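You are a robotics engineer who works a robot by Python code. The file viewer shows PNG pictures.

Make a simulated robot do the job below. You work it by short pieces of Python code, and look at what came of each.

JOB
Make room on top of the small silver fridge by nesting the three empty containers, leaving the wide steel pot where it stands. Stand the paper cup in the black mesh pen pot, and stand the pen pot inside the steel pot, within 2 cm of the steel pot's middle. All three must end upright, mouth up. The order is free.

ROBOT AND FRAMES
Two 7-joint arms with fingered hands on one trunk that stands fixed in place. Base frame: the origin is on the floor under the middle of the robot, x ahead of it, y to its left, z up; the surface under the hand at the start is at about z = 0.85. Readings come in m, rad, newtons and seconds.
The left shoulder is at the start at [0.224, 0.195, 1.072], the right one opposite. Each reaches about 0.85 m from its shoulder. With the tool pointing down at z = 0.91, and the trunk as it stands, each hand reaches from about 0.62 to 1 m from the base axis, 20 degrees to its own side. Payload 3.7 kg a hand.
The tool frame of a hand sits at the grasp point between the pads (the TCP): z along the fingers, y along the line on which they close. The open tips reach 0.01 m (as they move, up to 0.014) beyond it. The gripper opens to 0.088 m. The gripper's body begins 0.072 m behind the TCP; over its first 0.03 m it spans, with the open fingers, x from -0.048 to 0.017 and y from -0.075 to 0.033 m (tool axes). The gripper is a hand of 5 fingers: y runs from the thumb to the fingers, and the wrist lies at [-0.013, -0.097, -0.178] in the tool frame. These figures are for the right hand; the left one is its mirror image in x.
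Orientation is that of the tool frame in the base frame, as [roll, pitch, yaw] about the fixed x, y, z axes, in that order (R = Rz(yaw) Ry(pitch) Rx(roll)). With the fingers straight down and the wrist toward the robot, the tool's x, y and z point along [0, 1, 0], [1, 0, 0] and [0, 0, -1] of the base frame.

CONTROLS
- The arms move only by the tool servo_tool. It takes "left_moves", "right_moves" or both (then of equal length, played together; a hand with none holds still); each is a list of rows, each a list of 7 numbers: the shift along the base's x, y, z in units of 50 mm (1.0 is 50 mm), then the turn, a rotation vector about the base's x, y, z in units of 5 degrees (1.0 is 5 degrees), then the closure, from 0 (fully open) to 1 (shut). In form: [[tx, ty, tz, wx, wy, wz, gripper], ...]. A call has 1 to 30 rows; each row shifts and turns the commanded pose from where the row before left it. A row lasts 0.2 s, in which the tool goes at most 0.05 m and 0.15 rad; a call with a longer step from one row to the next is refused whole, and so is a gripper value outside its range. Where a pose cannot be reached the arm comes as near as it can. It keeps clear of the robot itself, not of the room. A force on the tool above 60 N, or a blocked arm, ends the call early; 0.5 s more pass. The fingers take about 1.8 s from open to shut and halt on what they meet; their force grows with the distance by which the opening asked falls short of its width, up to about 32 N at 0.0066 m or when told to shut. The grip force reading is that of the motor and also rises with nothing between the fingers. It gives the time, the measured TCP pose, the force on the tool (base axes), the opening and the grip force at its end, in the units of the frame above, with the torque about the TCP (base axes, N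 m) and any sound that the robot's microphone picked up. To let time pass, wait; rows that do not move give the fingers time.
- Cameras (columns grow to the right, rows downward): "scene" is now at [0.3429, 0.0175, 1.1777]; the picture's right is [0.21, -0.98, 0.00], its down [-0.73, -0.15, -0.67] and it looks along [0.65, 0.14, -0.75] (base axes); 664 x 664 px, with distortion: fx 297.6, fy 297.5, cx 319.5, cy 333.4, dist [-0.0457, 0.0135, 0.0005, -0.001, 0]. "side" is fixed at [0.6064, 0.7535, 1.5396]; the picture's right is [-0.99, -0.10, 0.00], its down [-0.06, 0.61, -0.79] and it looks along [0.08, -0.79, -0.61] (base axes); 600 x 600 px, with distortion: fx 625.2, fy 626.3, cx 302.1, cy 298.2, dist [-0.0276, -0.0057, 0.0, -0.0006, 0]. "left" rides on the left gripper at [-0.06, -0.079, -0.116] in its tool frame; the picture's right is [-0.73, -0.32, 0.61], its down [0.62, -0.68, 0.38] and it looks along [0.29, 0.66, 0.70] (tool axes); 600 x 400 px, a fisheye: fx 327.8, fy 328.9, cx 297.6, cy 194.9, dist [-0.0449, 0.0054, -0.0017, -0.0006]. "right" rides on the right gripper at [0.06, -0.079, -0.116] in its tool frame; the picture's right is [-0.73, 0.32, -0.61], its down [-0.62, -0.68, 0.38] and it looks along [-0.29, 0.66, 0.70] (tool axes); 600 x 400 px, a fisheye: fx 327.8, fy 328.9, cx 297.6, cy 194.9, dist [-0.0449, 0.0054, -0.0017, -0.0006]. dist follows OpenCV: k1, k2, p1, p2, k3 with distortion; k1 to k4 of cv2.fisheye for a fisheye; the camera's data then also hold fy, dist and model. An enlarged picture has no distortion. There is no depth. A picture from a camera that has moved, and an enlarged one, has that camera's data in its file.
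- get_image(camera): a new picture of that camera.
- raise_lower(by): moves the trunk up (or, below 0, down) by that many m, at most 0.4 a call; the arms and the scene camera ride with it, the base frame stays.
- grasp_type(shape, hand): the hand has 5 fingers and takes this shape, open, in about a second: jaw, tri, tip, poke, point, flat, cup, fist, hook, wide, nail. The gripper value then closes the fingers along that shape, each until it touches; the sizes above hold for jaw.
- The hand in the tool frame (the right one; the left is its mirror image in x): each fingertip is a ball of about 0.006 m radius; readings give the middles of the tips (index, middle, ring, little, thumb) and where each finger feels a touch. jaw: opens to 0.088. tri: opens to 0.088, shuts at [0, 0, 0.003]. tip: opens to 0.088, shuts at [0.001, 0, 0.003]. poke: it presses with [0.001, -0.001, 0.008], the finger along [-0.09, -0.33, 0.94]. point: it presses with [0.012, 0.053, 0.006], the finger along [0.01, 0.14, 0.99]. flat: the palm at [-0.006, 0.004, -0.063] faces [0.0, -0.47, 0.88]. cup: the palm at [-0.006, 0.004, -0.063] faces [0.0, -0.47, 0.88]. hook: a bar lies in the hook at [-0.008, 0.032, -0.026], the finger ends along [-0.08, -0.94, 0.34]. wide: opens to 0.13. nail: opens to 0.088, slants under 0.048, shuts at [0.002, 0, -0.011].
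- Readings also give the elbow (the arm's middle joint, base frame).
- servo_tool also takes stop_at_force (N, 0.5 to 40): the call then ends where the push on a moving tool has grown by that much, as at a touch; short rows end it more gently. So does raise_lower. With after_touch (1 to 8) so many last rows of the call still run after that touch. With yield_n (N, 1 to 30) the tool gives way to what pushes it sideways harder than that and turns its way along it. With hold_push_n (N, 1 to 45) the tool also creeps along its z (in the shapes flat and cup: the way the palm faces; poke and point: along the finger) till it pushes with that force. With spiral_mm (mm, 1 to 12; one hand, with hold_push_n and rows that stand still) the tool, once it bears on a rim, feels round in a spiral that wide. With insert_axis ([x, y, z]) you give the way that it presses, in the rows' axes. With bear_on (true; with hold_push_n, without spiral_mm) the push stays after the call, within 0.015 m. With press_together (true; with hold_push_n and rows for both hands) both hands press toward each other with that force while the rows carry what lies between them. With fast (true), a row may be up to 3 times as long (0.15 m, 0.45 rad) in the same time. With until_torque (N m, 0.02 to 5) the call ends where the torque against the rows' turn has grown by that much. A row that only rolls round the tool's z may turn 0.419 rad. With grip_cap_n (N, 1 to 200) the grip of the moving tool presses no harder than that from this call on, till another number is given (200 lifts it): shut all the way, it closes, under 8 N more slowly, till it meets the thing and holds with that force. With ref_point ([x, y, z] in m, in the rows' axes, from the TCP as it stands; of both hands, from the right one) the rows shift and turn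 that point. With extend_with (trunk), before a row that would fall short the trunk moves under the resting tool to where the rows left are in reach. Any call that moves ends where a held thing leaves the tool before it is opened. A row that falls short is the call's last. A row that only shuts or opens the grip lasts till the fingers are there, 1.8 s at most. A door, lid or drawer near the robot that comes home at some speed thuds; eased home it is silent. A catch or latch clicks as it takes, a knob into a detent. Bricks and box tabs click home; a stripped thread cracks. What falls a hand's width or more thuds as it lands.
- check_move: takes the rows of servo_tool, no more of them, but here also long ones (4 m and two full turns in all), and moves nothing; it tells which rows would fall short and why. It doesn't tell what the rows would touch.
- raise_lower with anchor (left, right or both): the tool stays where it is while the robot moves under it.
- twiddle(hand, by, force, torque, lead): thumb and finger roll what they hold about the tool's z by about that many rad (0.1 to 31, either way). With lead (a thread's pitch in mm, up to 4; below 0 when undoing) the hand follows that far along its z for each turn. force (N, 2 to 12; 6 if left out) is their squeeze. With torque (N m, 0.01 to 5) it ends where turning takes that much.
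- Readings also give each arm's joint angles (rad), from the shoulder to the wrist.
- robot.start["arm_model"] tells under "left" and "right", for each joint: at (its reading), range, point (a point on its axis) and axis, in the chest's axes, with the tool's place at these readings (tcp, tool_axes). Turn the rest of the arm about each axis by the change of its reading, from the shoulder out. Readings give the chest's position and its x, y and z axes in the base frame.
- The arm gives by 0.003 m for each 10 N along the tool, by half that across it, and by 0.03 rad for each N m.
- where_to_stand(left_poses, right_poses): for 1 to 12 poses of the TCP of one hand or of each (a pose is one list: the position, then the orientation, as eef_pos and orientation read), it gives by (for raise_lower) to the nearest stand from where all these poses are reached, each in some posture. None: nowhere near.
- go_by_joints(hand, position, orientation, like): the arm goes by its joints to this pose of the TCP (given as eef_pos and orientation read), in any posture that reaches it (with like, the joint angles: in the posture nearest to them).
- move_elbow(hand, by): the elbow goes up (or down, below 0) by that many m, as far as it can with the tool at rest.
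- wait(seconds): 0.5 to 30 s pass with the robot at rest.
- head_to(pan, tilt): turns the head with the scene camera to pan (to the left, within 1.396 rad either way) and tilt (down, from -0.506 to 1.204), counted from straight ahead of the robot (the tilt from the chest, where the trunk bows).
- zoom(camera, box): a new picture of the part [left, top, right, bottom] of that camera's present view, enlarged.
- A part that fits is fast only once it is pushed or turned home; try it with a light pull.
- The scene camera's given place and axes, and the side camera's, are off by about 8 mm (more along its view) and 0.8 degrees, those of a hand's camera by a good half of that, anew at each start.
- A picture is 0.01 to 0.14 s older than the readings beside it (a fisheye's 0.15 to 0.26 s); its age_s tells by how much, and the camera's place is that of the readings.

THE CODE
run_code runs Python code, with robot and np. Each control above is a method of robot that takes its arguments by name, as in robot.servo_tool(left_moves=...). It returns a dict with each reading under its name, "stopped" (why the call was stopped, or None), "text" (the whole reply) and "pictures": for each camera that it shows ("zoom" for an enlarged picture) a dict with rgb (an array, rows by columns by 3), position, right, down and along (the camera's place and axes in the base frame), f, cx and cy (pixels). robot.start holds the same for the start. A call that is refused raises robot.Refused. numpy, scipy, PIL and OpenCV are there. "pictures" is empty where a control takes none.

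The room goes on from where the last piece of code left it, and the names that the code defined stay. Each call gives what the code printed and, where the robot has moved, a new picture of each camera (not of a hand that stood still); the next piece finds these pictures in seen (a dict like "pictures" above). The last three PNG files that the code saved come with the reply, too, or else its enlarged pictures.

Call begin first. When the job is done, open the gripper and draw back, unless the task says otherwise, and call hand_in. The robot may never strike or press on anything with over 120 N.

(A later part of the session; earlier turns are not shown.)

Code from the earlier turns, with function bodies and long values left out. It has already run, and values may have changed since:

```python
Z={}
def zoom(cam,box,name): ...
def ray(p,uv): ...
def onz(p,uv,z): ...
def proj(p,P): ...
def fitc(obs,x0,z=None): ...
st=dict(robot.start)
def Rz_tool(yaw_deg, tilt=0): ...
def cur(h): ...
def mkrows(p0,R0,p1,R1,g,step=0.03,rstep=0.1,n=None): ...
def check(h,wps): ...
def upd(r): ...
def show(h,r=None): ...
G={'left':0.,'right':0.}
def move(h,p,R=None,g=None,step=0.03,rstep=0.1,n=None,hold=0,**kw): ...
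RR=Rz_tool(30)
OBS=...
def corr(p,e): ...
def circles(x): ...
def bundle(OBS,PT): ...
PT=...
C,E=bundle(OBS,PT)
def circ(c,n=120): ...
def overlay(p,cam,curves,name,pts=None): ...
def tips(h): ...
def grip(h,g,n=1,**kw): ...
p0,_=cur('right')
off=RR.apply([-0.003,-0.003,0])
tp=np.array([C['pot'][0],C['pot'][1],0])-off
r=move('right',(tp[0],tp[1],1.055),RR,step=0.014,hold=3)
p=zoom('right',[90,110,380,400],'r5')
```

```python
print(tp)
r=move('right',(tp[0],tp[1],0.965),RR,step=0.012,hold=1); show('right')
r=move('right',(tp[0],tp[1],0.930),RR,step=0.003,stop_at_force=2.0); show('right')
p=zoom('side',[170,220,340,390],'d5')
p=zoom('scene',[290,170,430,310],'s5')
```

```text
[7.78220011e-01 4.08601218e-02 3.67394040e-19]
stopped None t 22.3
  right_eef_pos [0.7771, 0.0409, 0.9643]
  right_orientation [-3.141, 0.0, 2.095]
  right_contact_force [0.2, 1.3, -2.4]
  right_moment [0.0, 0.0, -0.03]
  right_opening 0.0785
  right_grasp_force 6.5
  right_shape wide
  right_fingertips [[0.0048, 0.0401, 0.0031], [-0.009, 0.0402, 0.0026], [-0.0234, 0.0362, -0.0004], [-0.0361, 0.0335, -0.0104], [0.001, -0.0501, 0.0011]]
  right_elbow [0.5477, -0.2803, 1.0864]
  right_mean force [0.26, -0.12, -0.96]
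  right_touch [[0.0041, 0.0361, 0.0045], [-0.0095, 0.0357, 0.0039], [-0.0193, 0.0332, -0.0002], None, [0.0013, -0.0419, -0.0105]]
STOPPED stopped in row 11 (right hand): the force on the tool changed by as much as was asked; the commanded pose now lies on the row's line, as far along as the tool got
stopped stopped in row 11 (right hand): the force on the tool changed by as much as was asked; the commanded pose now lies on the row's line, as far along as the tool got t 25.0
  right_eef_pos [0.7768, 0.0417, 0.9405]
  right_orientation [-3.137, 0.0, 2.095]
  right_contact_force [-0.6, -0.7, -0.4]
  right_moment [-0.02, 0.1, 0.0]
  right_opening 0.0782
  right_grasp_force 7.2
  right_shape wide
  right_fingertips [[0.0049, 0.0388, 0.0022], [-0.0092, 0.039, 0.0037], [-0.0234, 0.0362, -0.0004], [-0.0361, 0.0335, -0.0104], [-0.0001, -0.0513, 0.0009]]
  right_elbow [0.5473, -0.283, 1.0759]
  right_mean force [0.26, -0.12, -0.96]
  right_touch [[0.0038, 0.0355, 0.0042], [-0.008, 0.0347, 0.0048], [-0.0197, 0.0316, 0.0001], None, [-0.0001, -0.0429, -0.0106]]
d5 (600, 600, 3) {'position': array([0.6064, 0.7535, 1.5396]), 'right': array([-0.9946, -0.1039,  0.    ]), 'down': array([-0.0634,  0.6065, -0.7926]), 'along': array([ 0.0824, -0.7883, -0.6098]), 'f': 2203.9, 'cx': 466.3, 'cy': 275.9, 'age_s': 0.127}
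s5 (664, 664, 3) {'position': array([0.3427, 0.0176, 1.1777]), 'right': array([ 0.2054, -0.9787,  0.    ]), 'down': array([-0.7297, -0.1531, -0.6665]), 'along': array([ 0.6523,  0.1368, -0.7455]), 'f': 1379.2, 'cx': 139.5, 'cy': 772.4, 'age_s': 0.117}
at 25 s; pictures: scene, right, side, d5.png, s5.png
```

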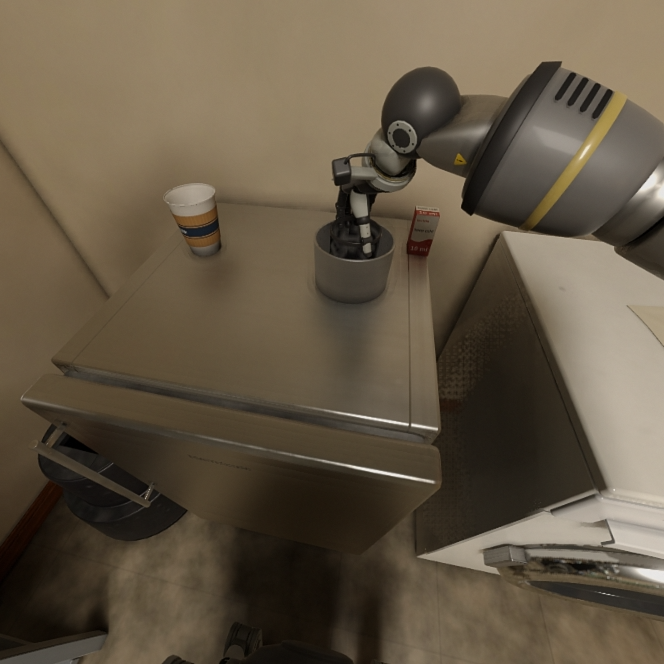

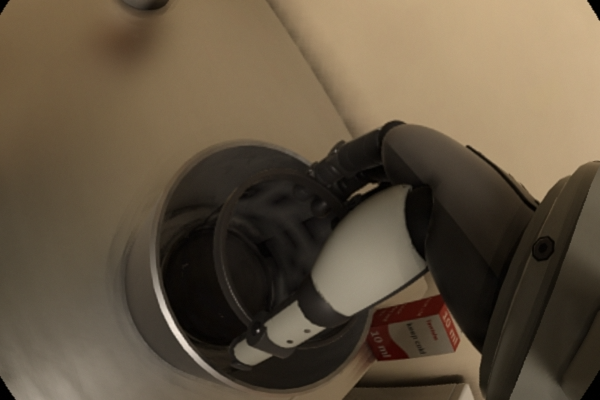

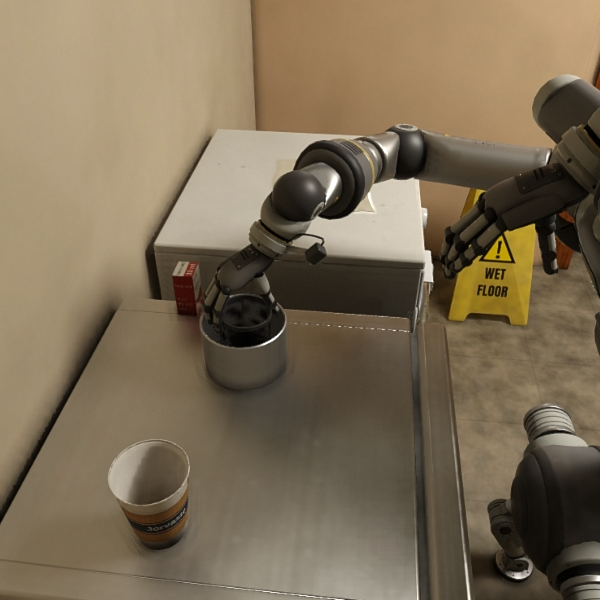

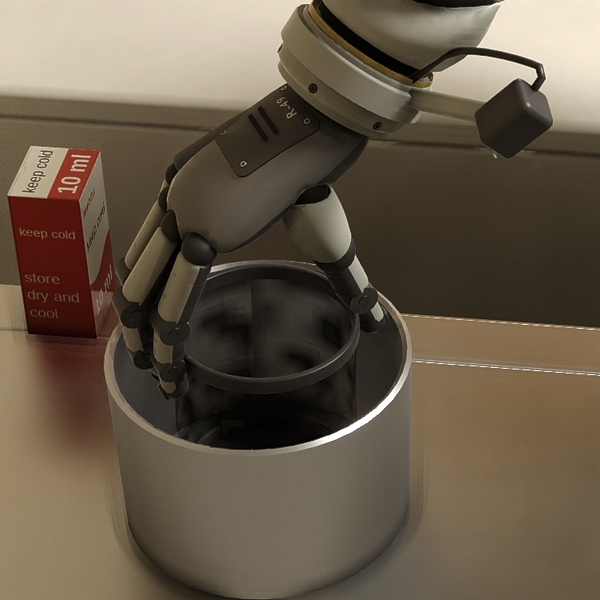

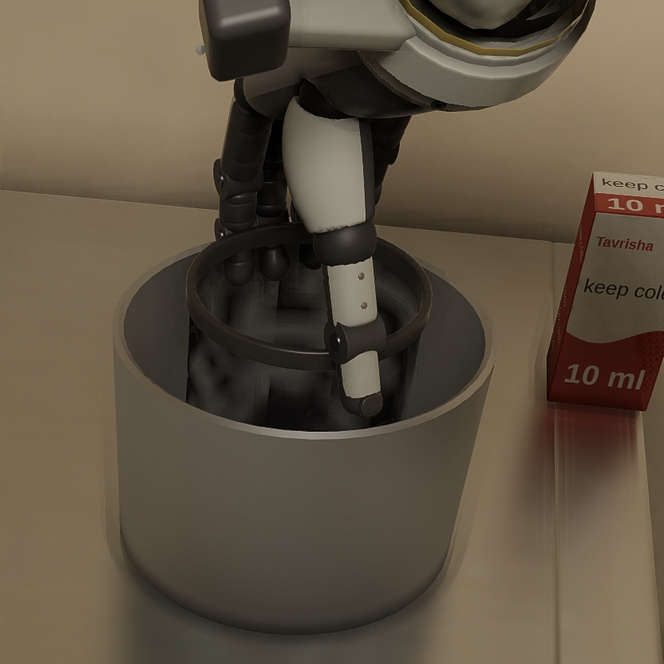

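```python
r=grip('right',0.25,6); show('right')
print(np.linalg.norm(tips('right')[:,:2]-C['pot'][:2],axis=1),tips('right')[:,2])
if st['right_opening']>0.09:
    p0,_=cur('right')
    r=move('right',p0+[0,0,0.03],RR,step=0.005,stop_at_force=3); show('right')
    if not r['stopped']:
        r=move('right',p0+[0,0,0.13],RR,step=0.02,hold=2)
p=zoom('side',[170,240,340,410],'d6')
p=zoom('scene',[290,180,430,320],'s6')
p=zoom('right',[80,150,330,400],'r6')
```

```text
stopped None t 27.9
  right_eef_pos [0.7771, 0.0417, 0.9401]
  right_orientation [-3.14, 0.0, 2.098]
  right_contact_force [0.2, -0.2, -0.1]
  right_moment [-0.01, 0.03, 0.0]
  right_opening 0.0994
  right_grasp_force 0.0
  right_shape wide
  right_fingertips [[0.0053, 0.0536, -0.0017], [-0.0092, 0.0538, 0.0006], [-0.0227, 0.0547, -0.0034], [-0.0365, 0.0524, -0.0195], [0.0004, -0.0547, -0.0023]]
  right_elbow [0.5451, -0.2828, 1.0774]
  right_mean force [0.02, 0.0, 0.01]
  right_touch [[0.0038, 0.0355, 0.0042], [-0.008, 0.0347, 0.0048], [-0.0197, 0.0316, 0.0001], None, [-0.0001, -0.0429, -0.0106]]
[0.05688036 0.05647923 0.06006537 0.06365407 0.05243996] [0.94171463 0.93941432 0.94341288 0.95951652 0.94248712]
stopped None t 29.7
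  right_eef_pos [0.777, 0.0404, 0.9691]
  right_orientation [-3.139, 0.001, 2.095]
  right_contact_force [-0.8, -0.5, 0.3]
  right_moment [-0.05, -0.01, 0.04]
  right_opening 0.0994
  right_grasp_force 0.2
  right_shape wide
  right_fingertips [[0.0053, 0.0536, -0.0017], [-0.0092, 0.0538, 0.0006], [-0.0227, 0.0547, -0.0034], [-0.0365, 0.0524, -0.0195], [0.0004, -0.0547, -0.0023]]
  right_elbow [0.5474, -0.2796, 1.0904]
  right_mean force [0.02, 0.0, 0.01]
  right_touch [[0.0038, 0.0355, 0.0042], [-0.008, 0.0347, 0.0048], [-0.0197, 0.0316, 0.0001], None, [-0.0001, -0.0429, -0.0106]]
d6 (600, 600, 3) {'position': array([0.6064, 0.7535, 1.5396]), 'right': array([-0.9946, -0.1039,  0.    ]), 'down': array([-0.0634,  0.6065, -0.7926]), 'along': array([ 0.0824, -0.7883, -0.6098]), 'f': 2202.8, 'cx': 466.0, 'cy': 205.4, 'age_s': 0.123}
s6 (664, 664, 3) {'position': array([0.3432, 0.0176, 1.1775]), 'right': array([ 2.053e-01, -9.787e-01, -1.000e-04]), 'down': array([-0.7299, -0.1531, -0.6661]), 'along': array([ 0.6519,  0.1368, -0.7458]), 'f': 1382.5, 'cx': 139.4, 'cy': 726.1, 'age_s': 0.112}
r6 (600, 600, 3) {'position': array([0.6813, 0.053 , 1.1885]), 'right': array([ 0.6441, -0.4665,  0.6061]), 'down': array([-0.2788, -0.8811, -0.3819]), 'along': array([ 0.7123,  0.077 , -0.6977]), 'f': 531.9, 'cx': 537.6, 'cy': 91.6, 'age_s': 0.215}
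at 31 s; pictures: scene, right, side, d6.png, s6.png, r6.png
```

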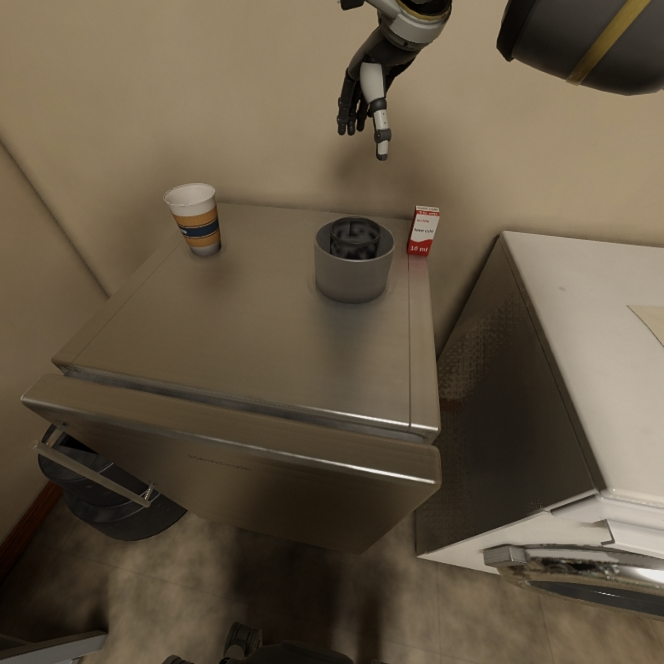

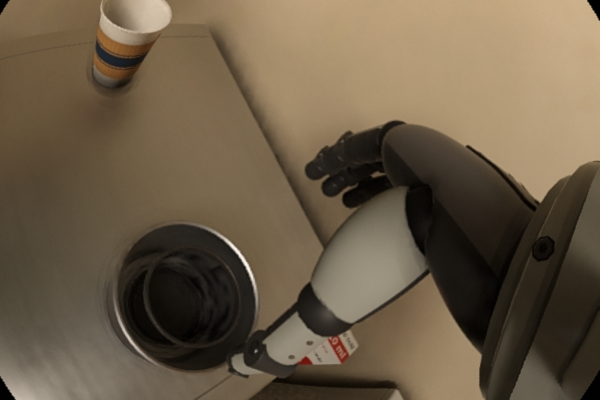

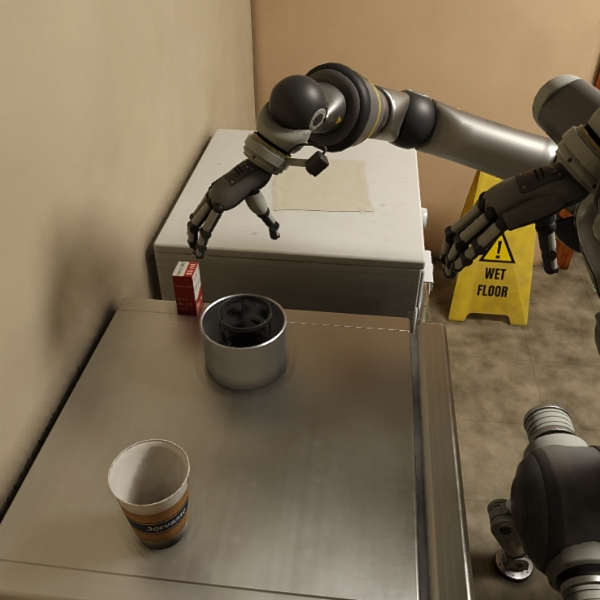

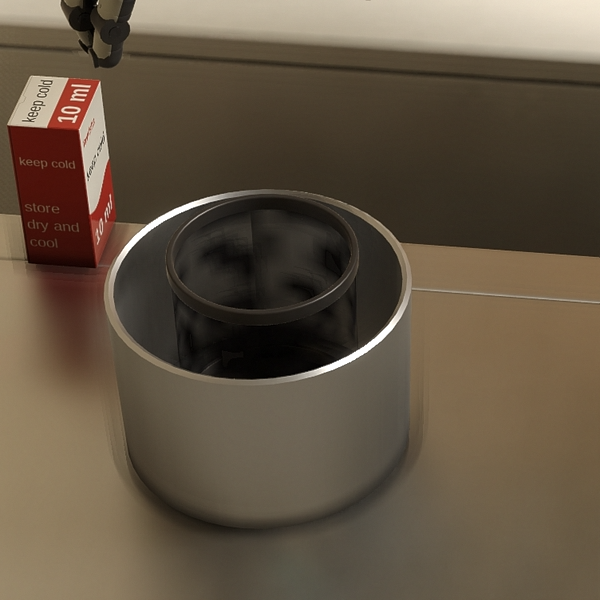

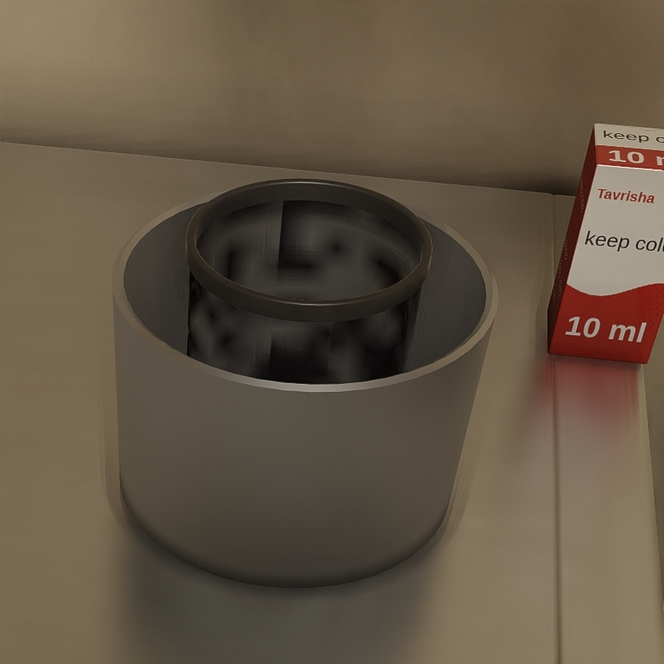

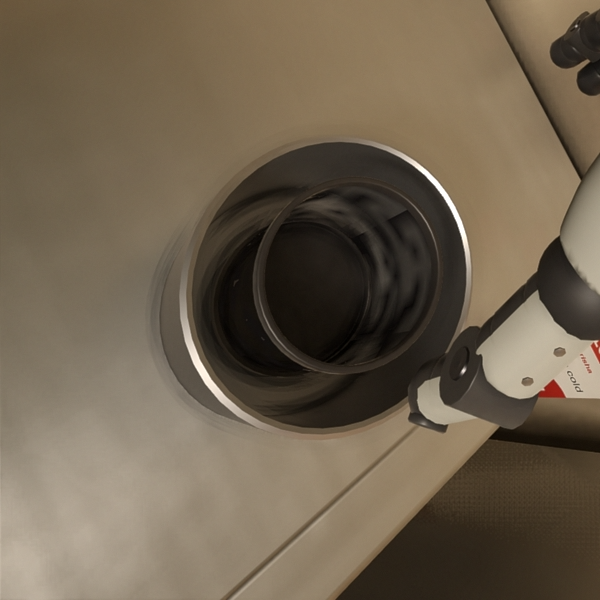

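```python
o=[(corr(Z['d6'],E['side']),[(166,255),(178,226),(215,202),(265,194),(315,203),(348,226),(359,255)]),
   (corr(Z['s6'],E['scene']),[(186,240),(200,208),(245,186),(300,179),(360,187),(410,211),(432,250)]),
   (corr(Z['r6'],E['right']),[(262,250),(290,203),(350,177),(405,193),(437,235),(441,280),(415,338),(345,374),(290,356),(260,305)])]
pen2,_=fitc(o,[.777,.037,.948,.042]); print(pen2,_)
oi=[(corr(Z['d6'],E['side']),[(172,256),(190,290),(230,308),(270,310),(320,297),(352,258)]),
    (corr(Z['s6'],E['scene']),[(196,240),(215,272),(260,296),(320,302),(380,292),(423,252)])]
print('inner',fitc(oi,[.777,.037,.948,.038],pen2[2]))
zoom('right',[60,0,200,140],'r7')
r=move('right',(.62,-.20,1.13),RR,step=0.025)
r=upd(robot.grasp_type(shape='wide',hand='left'))
RL=Rz_tool(-20)
r=move('left',(.72,.30,1.14),RL,step=0.025)
r=move('left',(.825,.337,1.06),RL,step=0.02,hold=3); show('left')
zoom('left',[280,120,560,400],'l2'); zoom('left',[190,100,290,200],'l3')
```

```text
[0.7763 0.0365 0.9499 0.0407] 0.0018
inner (array([0.7748, 0.0361, 0.9499, 0.0377]), np.float64(0.0011))
r7 (600, 600, 3) {'position': array([0.6813, 0.053 , 1.1885]), 'right': array([ 0.6441, -0.4665,  0.6061]), 'down': array([-0.2788, -0.8811, -0.3819]), 'along': array([ 0.7123,  0.077 , -0.6977]), 'f': 722.4, 'cx': 824.8, 'cy': 700.0, 'age_s': 0.215}
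stopped None t 40.0
  left_eef_pos [0.8268, 0.3366, 1.0607]
  left_orientation [3.141, 0.006, 1.219]
  left_contact_force [0.4, -0.2, -0.7]
  left_moment [-0.01, -0.01, -0.01]
  left_opening 0.1298
  left_grasp_force 0.1
  left_shape wide
  left_fingertips [[-0.005, 0.071, -0.0118], [0.0091, 0.071, -0.0111], [0.0225, 0.0718, -0.014], [0.038, 0.0652, -0.0332], [0.0001, -0.0714, -0.0143]]
  left_elbow [0.4668, 0.4255, 1.1035]
  left_mean force [0.17, 0.05, 0.16]
l2 (600, 600, 3) {'position': array([0.7324, 0.3074, 1.1746]), 'right': array([-0.5531, -0.5741, -0.6037]), 'down': array([-0.426 ,  0.8177, -0.3873]), 'along': array([ 0.7159,  0.043 , -0.6967]), 'f': 403.1, 'cx': 25.4, 'cy': 140.0, 'age_s': 0.195}
l3 (600, 600, 3) {'position': array([0.7324, 0.3074, 1.1746]), 'right': array([-0.5531, -0.5741, -0.6037]), 'down': array([-0.426 ,  0.8177, -0.3873]), 'along': array([ 0.7159,  0.043 , -0.6967]), 'f': 1812.4, 'cx': 641.9, 'cy': 567.4, 'age_s': 0.195}
at 40 s; pictures: scene, right, left, side, r7.png, l2.png, l3.png
```

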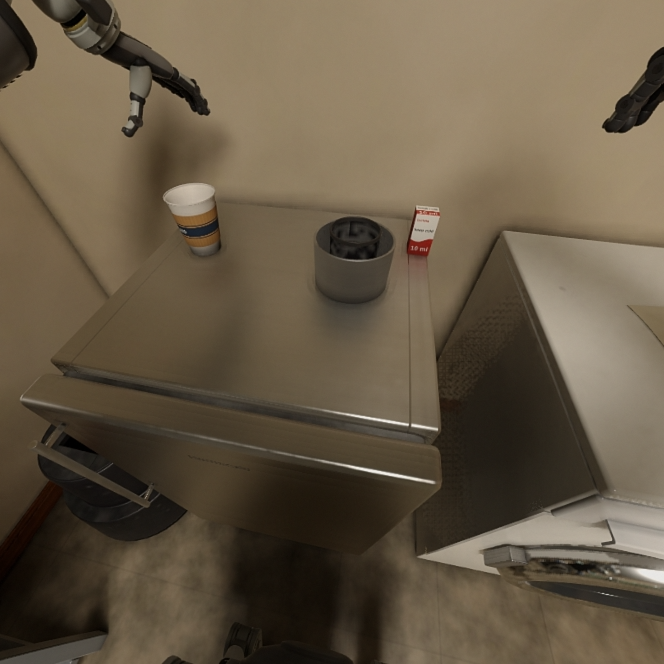

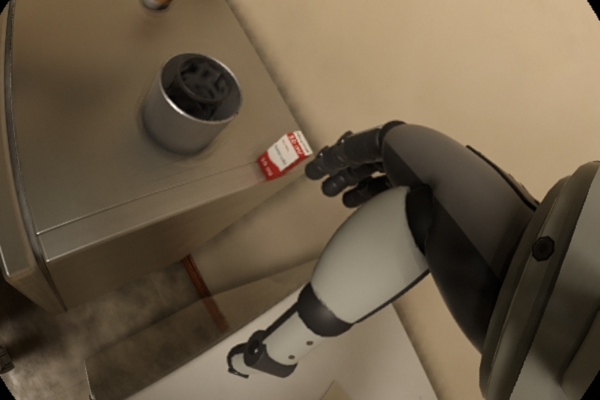

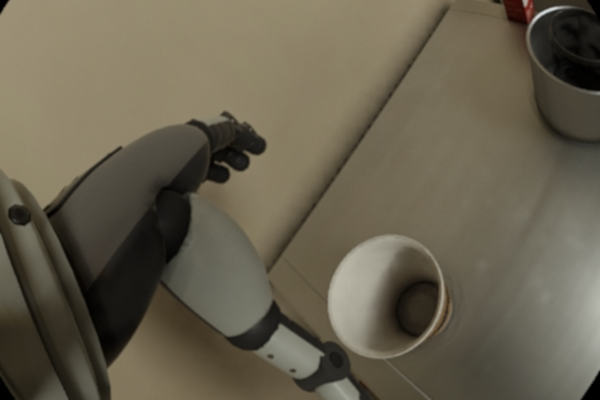

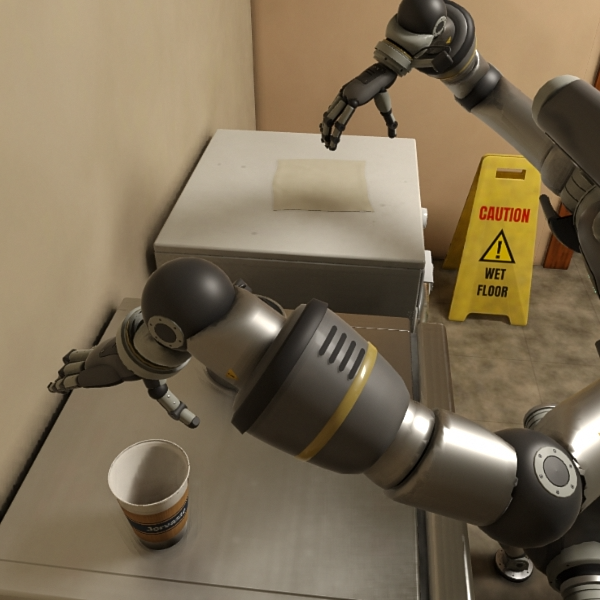

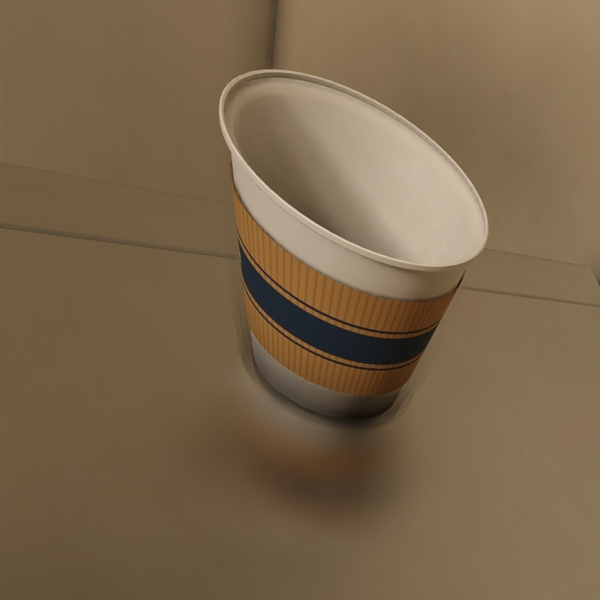

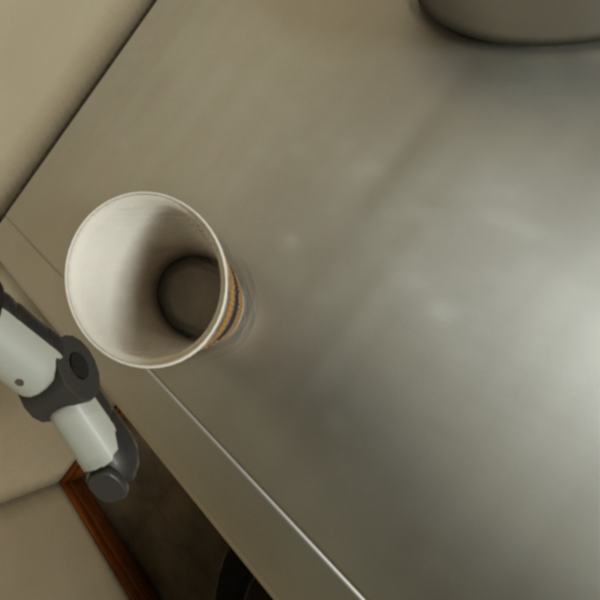

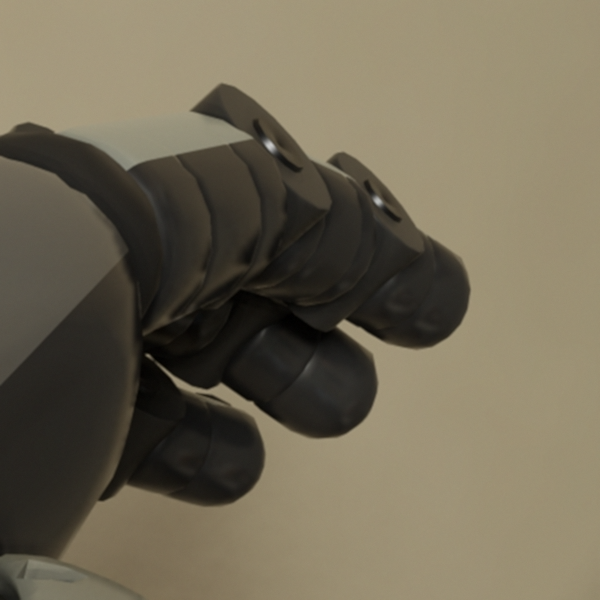

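```python
TL=tips('left')
OBS+=[('left',Z['l2'],'cup',[(65,275),(75,235),(105,202),(145,191),(185,203),(215,235),(230,280),(220,322),(190,357),(150,369),(110,358),(78,322)]),
('right',Z['r7'],'cup',[(219,108),(235,77),(272,69),(330,80),(400,117),(460,168),(489,225),(475,257),(430,271),(370,257),(300,221),(240,160)]),
('right',Z['r6'],'pot',[(180,290),(195,225),(240,172),(300,143),(360,139),(420,165),(460,215),(472,275),(330,438),(260,429),(205,380)]),
('left',Z['l1'],'pot',[(104,470),(120,441),(150,429),(174,440),(176,462),(155,482),(125,489)]),
]
PT+=[('left',Z['l3'],TL[0],(419,297)),('left',Z['l3'],TL[1],(327,386)),('left',Z['l3'],TL[2],(214,455)),('left',Z['l2'],TL[4],(113,462))]
C,E=bundle(OBS,PT)
for c in ('scene','side','left'): print(c,proj(corr(seen[c],E[c]),TL).round(0).tolist())
overlay(seen['left'],'left',[circ(C[k]) for k in('cup','pot')],'l4',TL)
# cup profile from r7 / s2
```

```text
pot [0.7793 0.0378 0.933  0.0657] [0.001  0.0007 0.0011 0.0003]
potb [0.7793 0.0378 0.8484 0.0647] [0.001  0.0007 0.0014 0.0007]
pen [ 0.564  -0.0454  0.9436  0.0421] [0.0009 0.0006 0.0011 0.0003]
penb [ 0.564  -0.0454  0.8484  0.0405] [0.0009 0.0006 0.0014 0.0006]
cup [0.8286 0.3421 0.9595 0.0457] [0.0011 0.0009 0.0012 0.0003]
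cupb [0.8286 0.3421 0.8484 0.0308] [0.0011 0.0009 0.0014 0.0009]
scene [ 0.0055 -0.0104 -0.0078 -0.0102  0.0126  0.0131]
side [-0.0057 -0.0028 -0.0025 -0.0048 -0.0031 -0.0089]
right [ 0.0012  0.0009 -0.0001  0.0007  0.0056  0.0001]
left [-0.004  -0.001   0.002  -0.0014  0.0012  0.0007]
rms 0.7467243934957185
scene [[205.0, 111.0], [199.0, 110.0], [194.0, 107.0], [180.0, 93.0], [126.0, 131.0]]
side [[86.0, 373.0], [77.0, 382.0], [66.0, 388.0], [56.0, 387.0], [194.0, 421.0]]
left [[257.0, 146.0], [241.0, 163.0], [223.0, 175.0], [183.0, 186.0], [351.0, 411.0]]
at 40 s; pictures: l4.png
```

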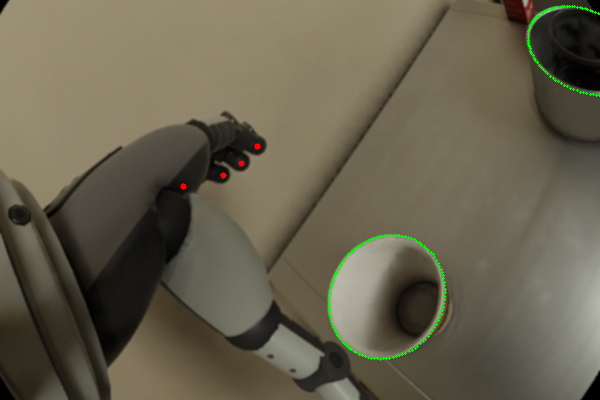

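```python
gp=np.array([C['cup'][0],C['cup'][1],0])-RL.apply([0.003,0.002,0])
r=move('left',(gp[0],gp[1],0.995),RL,g=0.08,step=0.015,hold=2)
r=move('left',(gp[0],gp[1],0.948),RL,step=0.008,hold=2,stop_at_force=3); show('left')
print(gp,np.linalg.norm(tips('left')[:,:2]-C['cup'][:2],axis=1),tips('left')[:,2])
p=zoom('left',[170,100,470,400],'l5');overlay(p,'left',[circ(C['cup']),circ(C['cupb'])],'l5',tips('left'))
p=zoom('scene',[125,140,265,280],'s5');overlay(p,'scene',[circ(C['cup'])],'s5',tips('left'))
```

```text
stopped None t 44.2
  left_eef_pos [0.8246, 0.3394, 0.9483]
  left_orientation [-3.141, -0.002, 1.227]
  left_contact_force [0.6, -0.3, 0.2]
  left_moment [0.01, 0.0, 0.0]
  left_opening 0.1201
  left_grasp_force 0.0
  left_shape wide
  left_fingertips [[-0.0044, 0.0649, -0.0077], [0.0087, 0.0659, -0.0067], [0.0226, 0.0669, -0.0098], [0.0372, 0.0623, -0.0288], [0.0, -0.0657, -0.0091]]
  left_elbow [0.443, 0.446, 1.0538]
  left_mean force [-0.49, 0.24, -0.27]
[ 8.25674690e-01  3.39955313e-01 -2.44929360e-19] [0.06261532 0.06324689 0.06674045 0.06814857 0.06864547] [0.95595272 0.95497833 0.95810553 0.97713742 0.95743892]
l5 (600, 600, 3) {'position': array([0.7319, 0.3091, 1.062 ]), 'right': array([-0.5479, -0.5724, -0.6101]), 'down': array([-0.4318,  0.8182, -0.3798]), 'along': array([ 0.7165,  0.0553, -0.6954]), 'f': 493.2, 'cx': 244.6, 'cy': 172.0, 'age_s': 0.212}
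s5 (664, 664, 3) {'position': array([0.3425, 0.0176, 1.1781]), 'right': array([ 0.2054, -0.9787,  0.    ]), 'down': array([-0.7298, -0.1531, -0.6663]), 'along': array([ 0.6521,  0.1368, -0.7457]), 'f': 1354.3, 'cx': 911.5, 'cy': 907.8, 'age_s': 0.14}
at 44 s; pictures: scene, left, side, l5.png, s5.png
```

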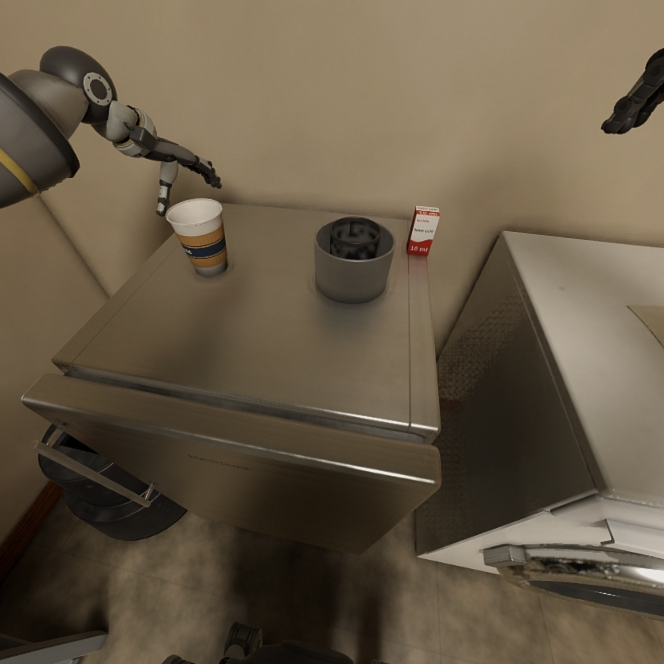

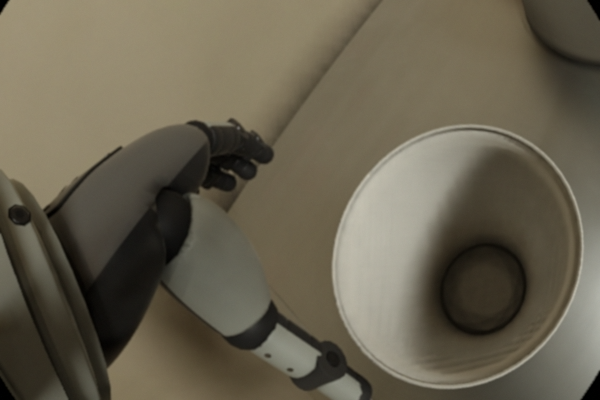

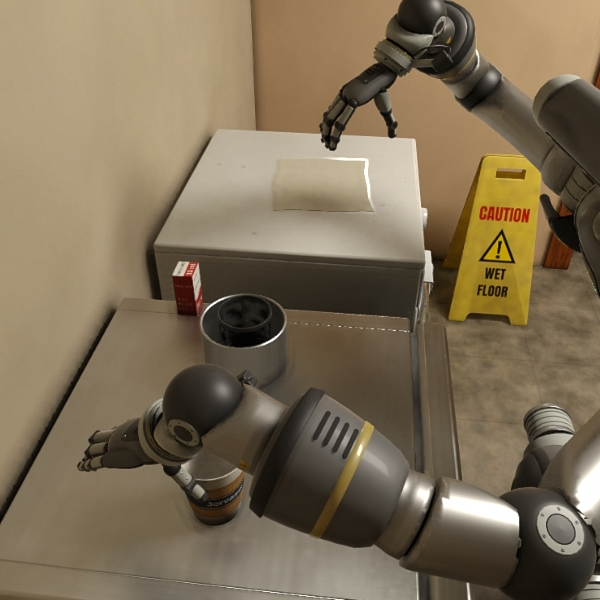

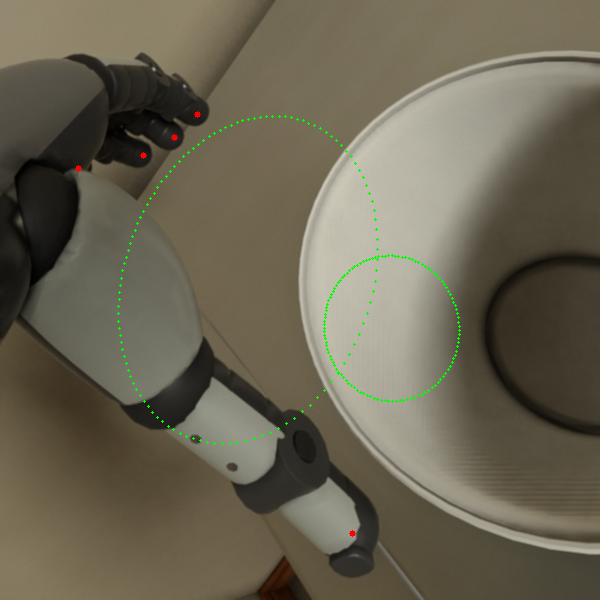

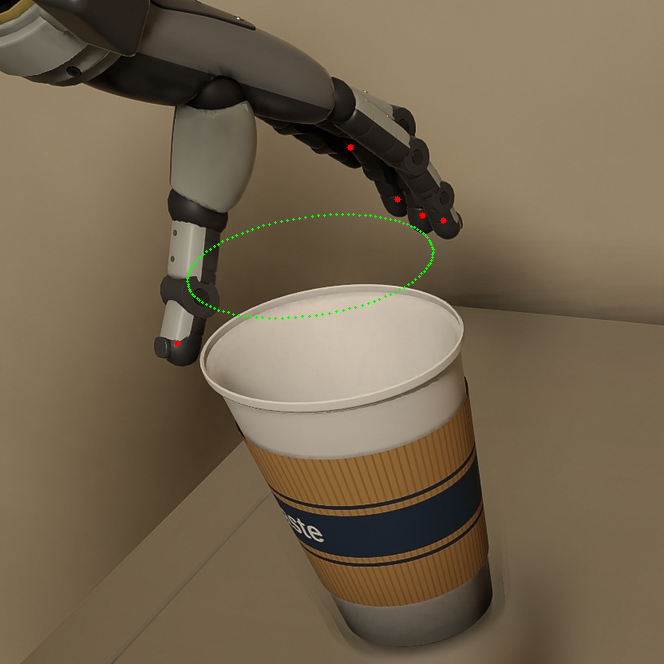

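```python
print(r['text'])
o=[(corr(Z['s5'],E['scene']),[(200,361),(220,327),(280,298),(350,285),(410,287),(450,303),(464,328),(445,365),(390,394),(320,409),(260,408),(215,388)]),
   (corr(seen['left'],E['left']),[(332,270),(345,210),(390,152),(460,124),(520,138),(565,180),(584,245),(565,315),(515,370),(445,389),(385,372),(345,325)])]
cup2,e=fitc(o,[.76,.29,.96,.045]);print(cup2,e)
print(np.linalg.norm(tips('left')[:,:2]-cup2[:2],axis=1))
print(fitc([(corr(Z['s5'],E['scene']),[(345,620),(365,641),(400,648),(445,640),(480,620),(493,597)])],[.76,.29,.85,.03],.849))
```

```text
time_s: 44.2
left_eef_pos: [0.8246, 0.3394, 0.9483]
left_orientation: [-3.141, -0.002, 1.227]
left_contact_force: [0.6, -0.3, 0.2]
left_mean force: [-0.49, 0.24, -0.27]
left_moment: [0.01, 0.0, 0.0]
left_opening: 0.1201
left_grasp_force: 0.0
left_shape: wide
left_fingertips: [[-0.0044, 0.0649, -0.0077], [0.0087, 0.0659, -0.0067], [0.0226, 0.0669, -0.0098], [0.0372, 0.0623, -0.0288], [0.0, -0.0657, -0.0091]]
left_joint angles: [2.068, 0.93, -1.169, 1.274, 1.424, -1.178, -0.038]
left_elbow: [0.443, 0.446, 1.0538]
right_eef_pos: [0.6183, -0.1995, 1.1274]
right_orientation: [-3.138, -0.001, 2.096]
right_contact_force: [0.2, 0.3, -0.1]
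right_mean force: [-0.19, -0.1, 0.55]
right_moment: [-0.03, -0.01, 0.0]
right_opening: 0.0994
right_grasp_force: 0.0
right_shape: wide
right_fingertips: [[0.0053, 0.0536, -0.0017], [-0.0092, 0.0538, 0.0006], [-0.0227, 0.0547, -0.0034], [-0.0365, 0.0524, -0.0195], [0.0004, -0.0547, -0.0023]]
right_joint angles: [2.45, 1.056, -1.087, 1.991, -1.45, 1.571, -2.663]
right_elbow: [0.4011, -0.4689, 1.1308]
left joints allow a turn about the tool's z of: [0.873, -2.269]
trunk travel left (down, up): [-0.1, 0.315]
chest position: [0.2078, 0.0004, 1.0848]
chest axes: [[0.805, 0.0, -0.5932], [0.0, 1.0, 0.0], [0.5932, 0.0, 0.805]]
head pan, tilt: [0.208, 0.841]
[0.7695 0.3019 0.96   0.0462] 0.0021
[0.11528981 0.12234652 0.13081242 0.13637319 0.06000763]
(array([0.7679, 0.3023, 0.849 , 0.0302]), np.float64(0.0002))
at 44 s; pictures: none, as the robot has not moved
```

```python
p0,_=cur('left')
r=move('left',p0+RL.apply([0.012,0,0])+[0,0,0.03],RL,step=0.006)
r=move('left',p0+RL.apply([0.012,0,0])+[0,0,0.075],RL,step=0.012)
gp=np.array([cup2[0],cup2[1],0])-RL.apply([0.003,0.002,0])
r=move('left',(gp[0],gp[1],1.02),RL,g=0.0,step=0.015,hold=3)
upd(robot.wait(seconds=2)); show('left')
cc=(cup2[0],cup2[1],.9595,.0457)
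p=zoom('left',[200,100,500,400],'l5');overlay(p,'left',[circ(cc)],'l5',tips('left'))
p=zoom('scene',[125,140,265,280],'s5');overlay(p,'scene',[circ(cc)],'s5',tips('left'))
```

```text
stopped None t 51.1
  left_eef_pos [0.7663, 0.3018, 1.0179]
  left_orientation [3.14, 0.001, 1.222]
  left_contact_force [-0.3, -0.1, -0.3]
  left_moment [0.03, 0.02, 0.02]
  left_opening 0.1287
  left_grasp_force 0.0
  left_shape wide
  left_fingertips [[-0.0045, 0.0704, -0.0116], [0.0089, 0.0714, -0.0111], [0.0234, 0.072, -0.0141], [0.0385, 0.0659, -0.0324], [-0.0001, -0.0695, -0.0131]]
  left_elbow [0.4208, 0.4663, 1.0804]
  left_mean force [-0.19, -0.14, 0.03]
l5 (600, 600, 3) {'position': array([0.6721, 0.2716, 1.1341]), 'right': array([-0.5506, -0.5743, -0.6058]), 'down': array([-0.4281,  0.8172, -0.3858]), 'along': array([ 0.7166,  0.0469, -0.6958]), 'f': 472.2, 'cx': 173.2, 'cy': 167.9, 'age_s': 0.204}
s5 (664, 664, 3) {'position': array([0.3421, 0.0176, 1.1786]), 'right': array([ 0.2054, -0.9787,  0.    ]), 'down': array([-0.7298, -0.1531, -0.6663]), 'along': array([ 0.6521,  0.1368, -0.7457]), 'f': 1354.3, 'cx': 911.5, 'cy': 907.8, 'age_s': 0.132}
at 51 s; pictures: scene, left, side, l5.png, s5.png
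```

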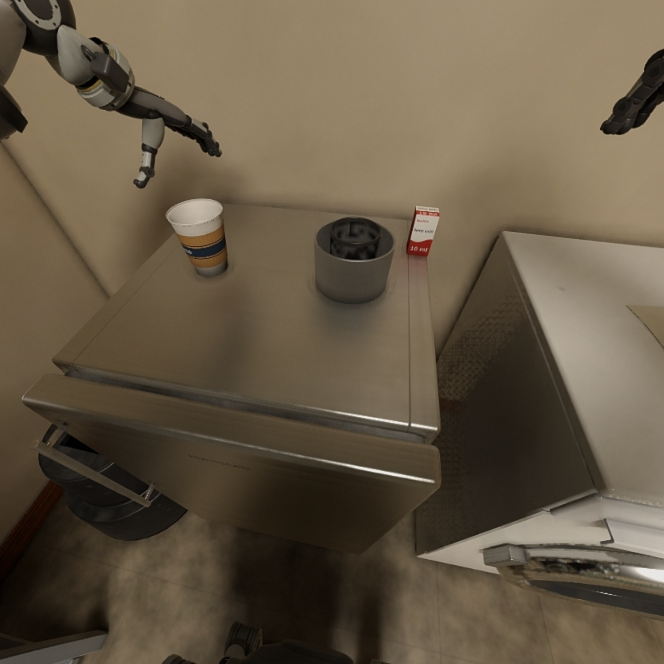

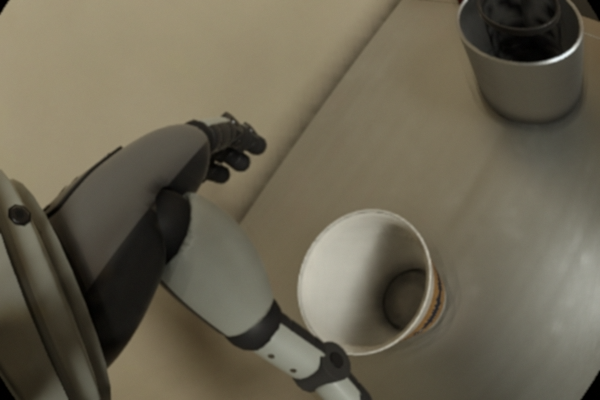

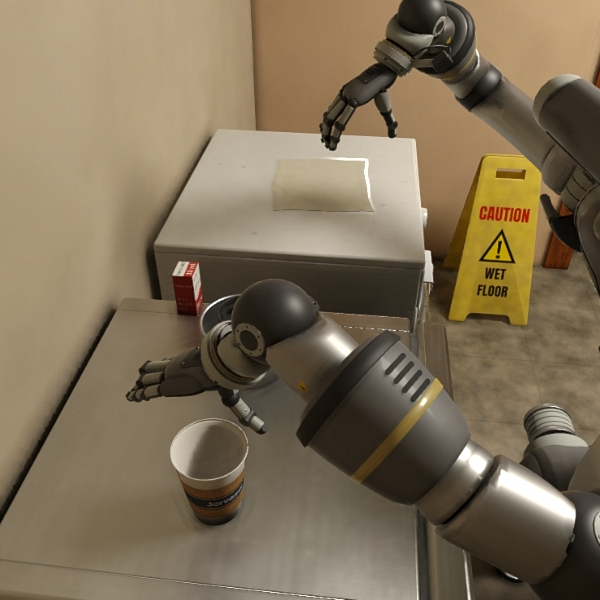

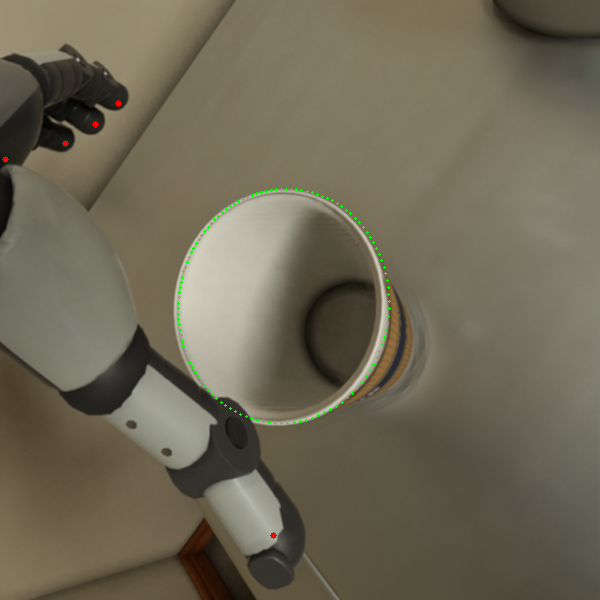

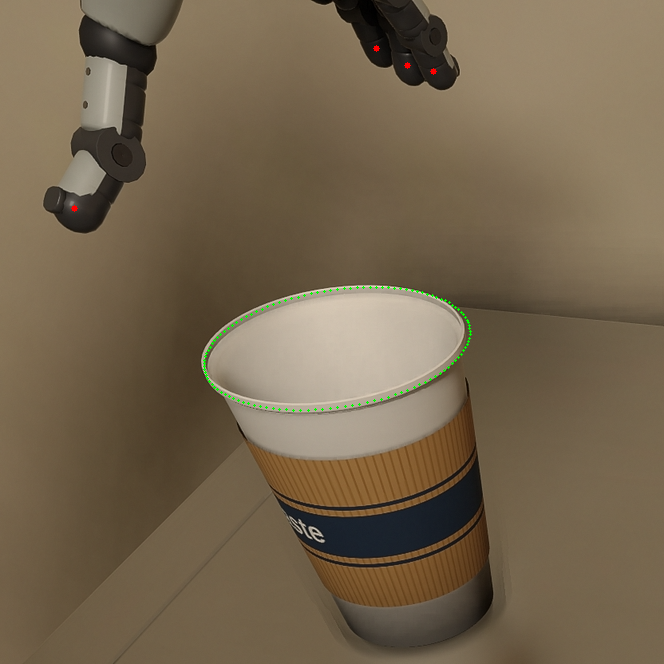

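```python
gp=np.array([cup2[0]+.0005,cup2[1]+.0008,0])-RL.apply([0.003,0.002,0])
r=move('left',(gp[0],gp[1],0.948),RL,step=0.008,hold=2,stop_at_force=3); show('left')
print(np.linalg.norm(tips('left')[:,:2]-cup2[:2],axis=1),tips('left')[:,2])
p=zoom('left',[170,100,470,400],'l5');overlay(p,'left',[circ(cc)],'l5',tips('left'))
p=zoom('scene',[125,140,265,280],'s5');overlay(p,'scene',[circ(cc)],'s5',tips('left'))
```

```text
stopped None t 54.5
  left_eef_pos [0.7687, 0.299, 0.9487]
  left_orientation [3.14, 0.001, 1.222]
  left_contact_force [-0.3, -0.1, 0.0]
  left_moment [0.0, -0.04, 0.02]
  left_opening 0.1287
  left_grasp_force 0.0
  left_shape wide
  left_fingertips [[-0.0045, 0.0704, -0.0116], [0.0089, 0.0714, -0.0111], [0.0234, 0.072, -0.0141], [0.0385, 0.0659, -0.0324], [-0.0001, -0.0695, -0.0131]]
  left_elbow [0.4092, 0.4743, 1.0546]
  left_mean force [0.25, 0.16, -0.12]
[0.07101651 0.07186515 0.07504697 0.07503476 0.06935017] [0.9604166  0.9599048  0.96289125 0.9811664  0.96168939]
l5 (600, 600, 3) {'position': array([0.6732, 0.2693, 1.0639]), 'right': array([-0.5499, -0.5747, -0.6062]), 'down': array([-0.4279,  0.817 , -0.3864]), 'along': array([ 0.7173,  0.0468, -0.6951]), 'f': 493.2, 'cx': 244.6, 'cy': 172.0, 'age_s': 0.225}
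s5 (664, 664, 3) {'position': array([0.3421, 0.0176, 1.1786]), 'right': array([ 0.2054, -0.9787,  0.    ]), 'down': array([-0.7298, -0.1532, -0.6663]), 'along': array([ 0.6521,  0.1368, -0.7457]), 'f': 1354.3, 'cx': 911.5, 'cy': 907.8, 'age_s': 0.119}
at 54 s; pictures: scene, left, side, l5.png, s5.png
```

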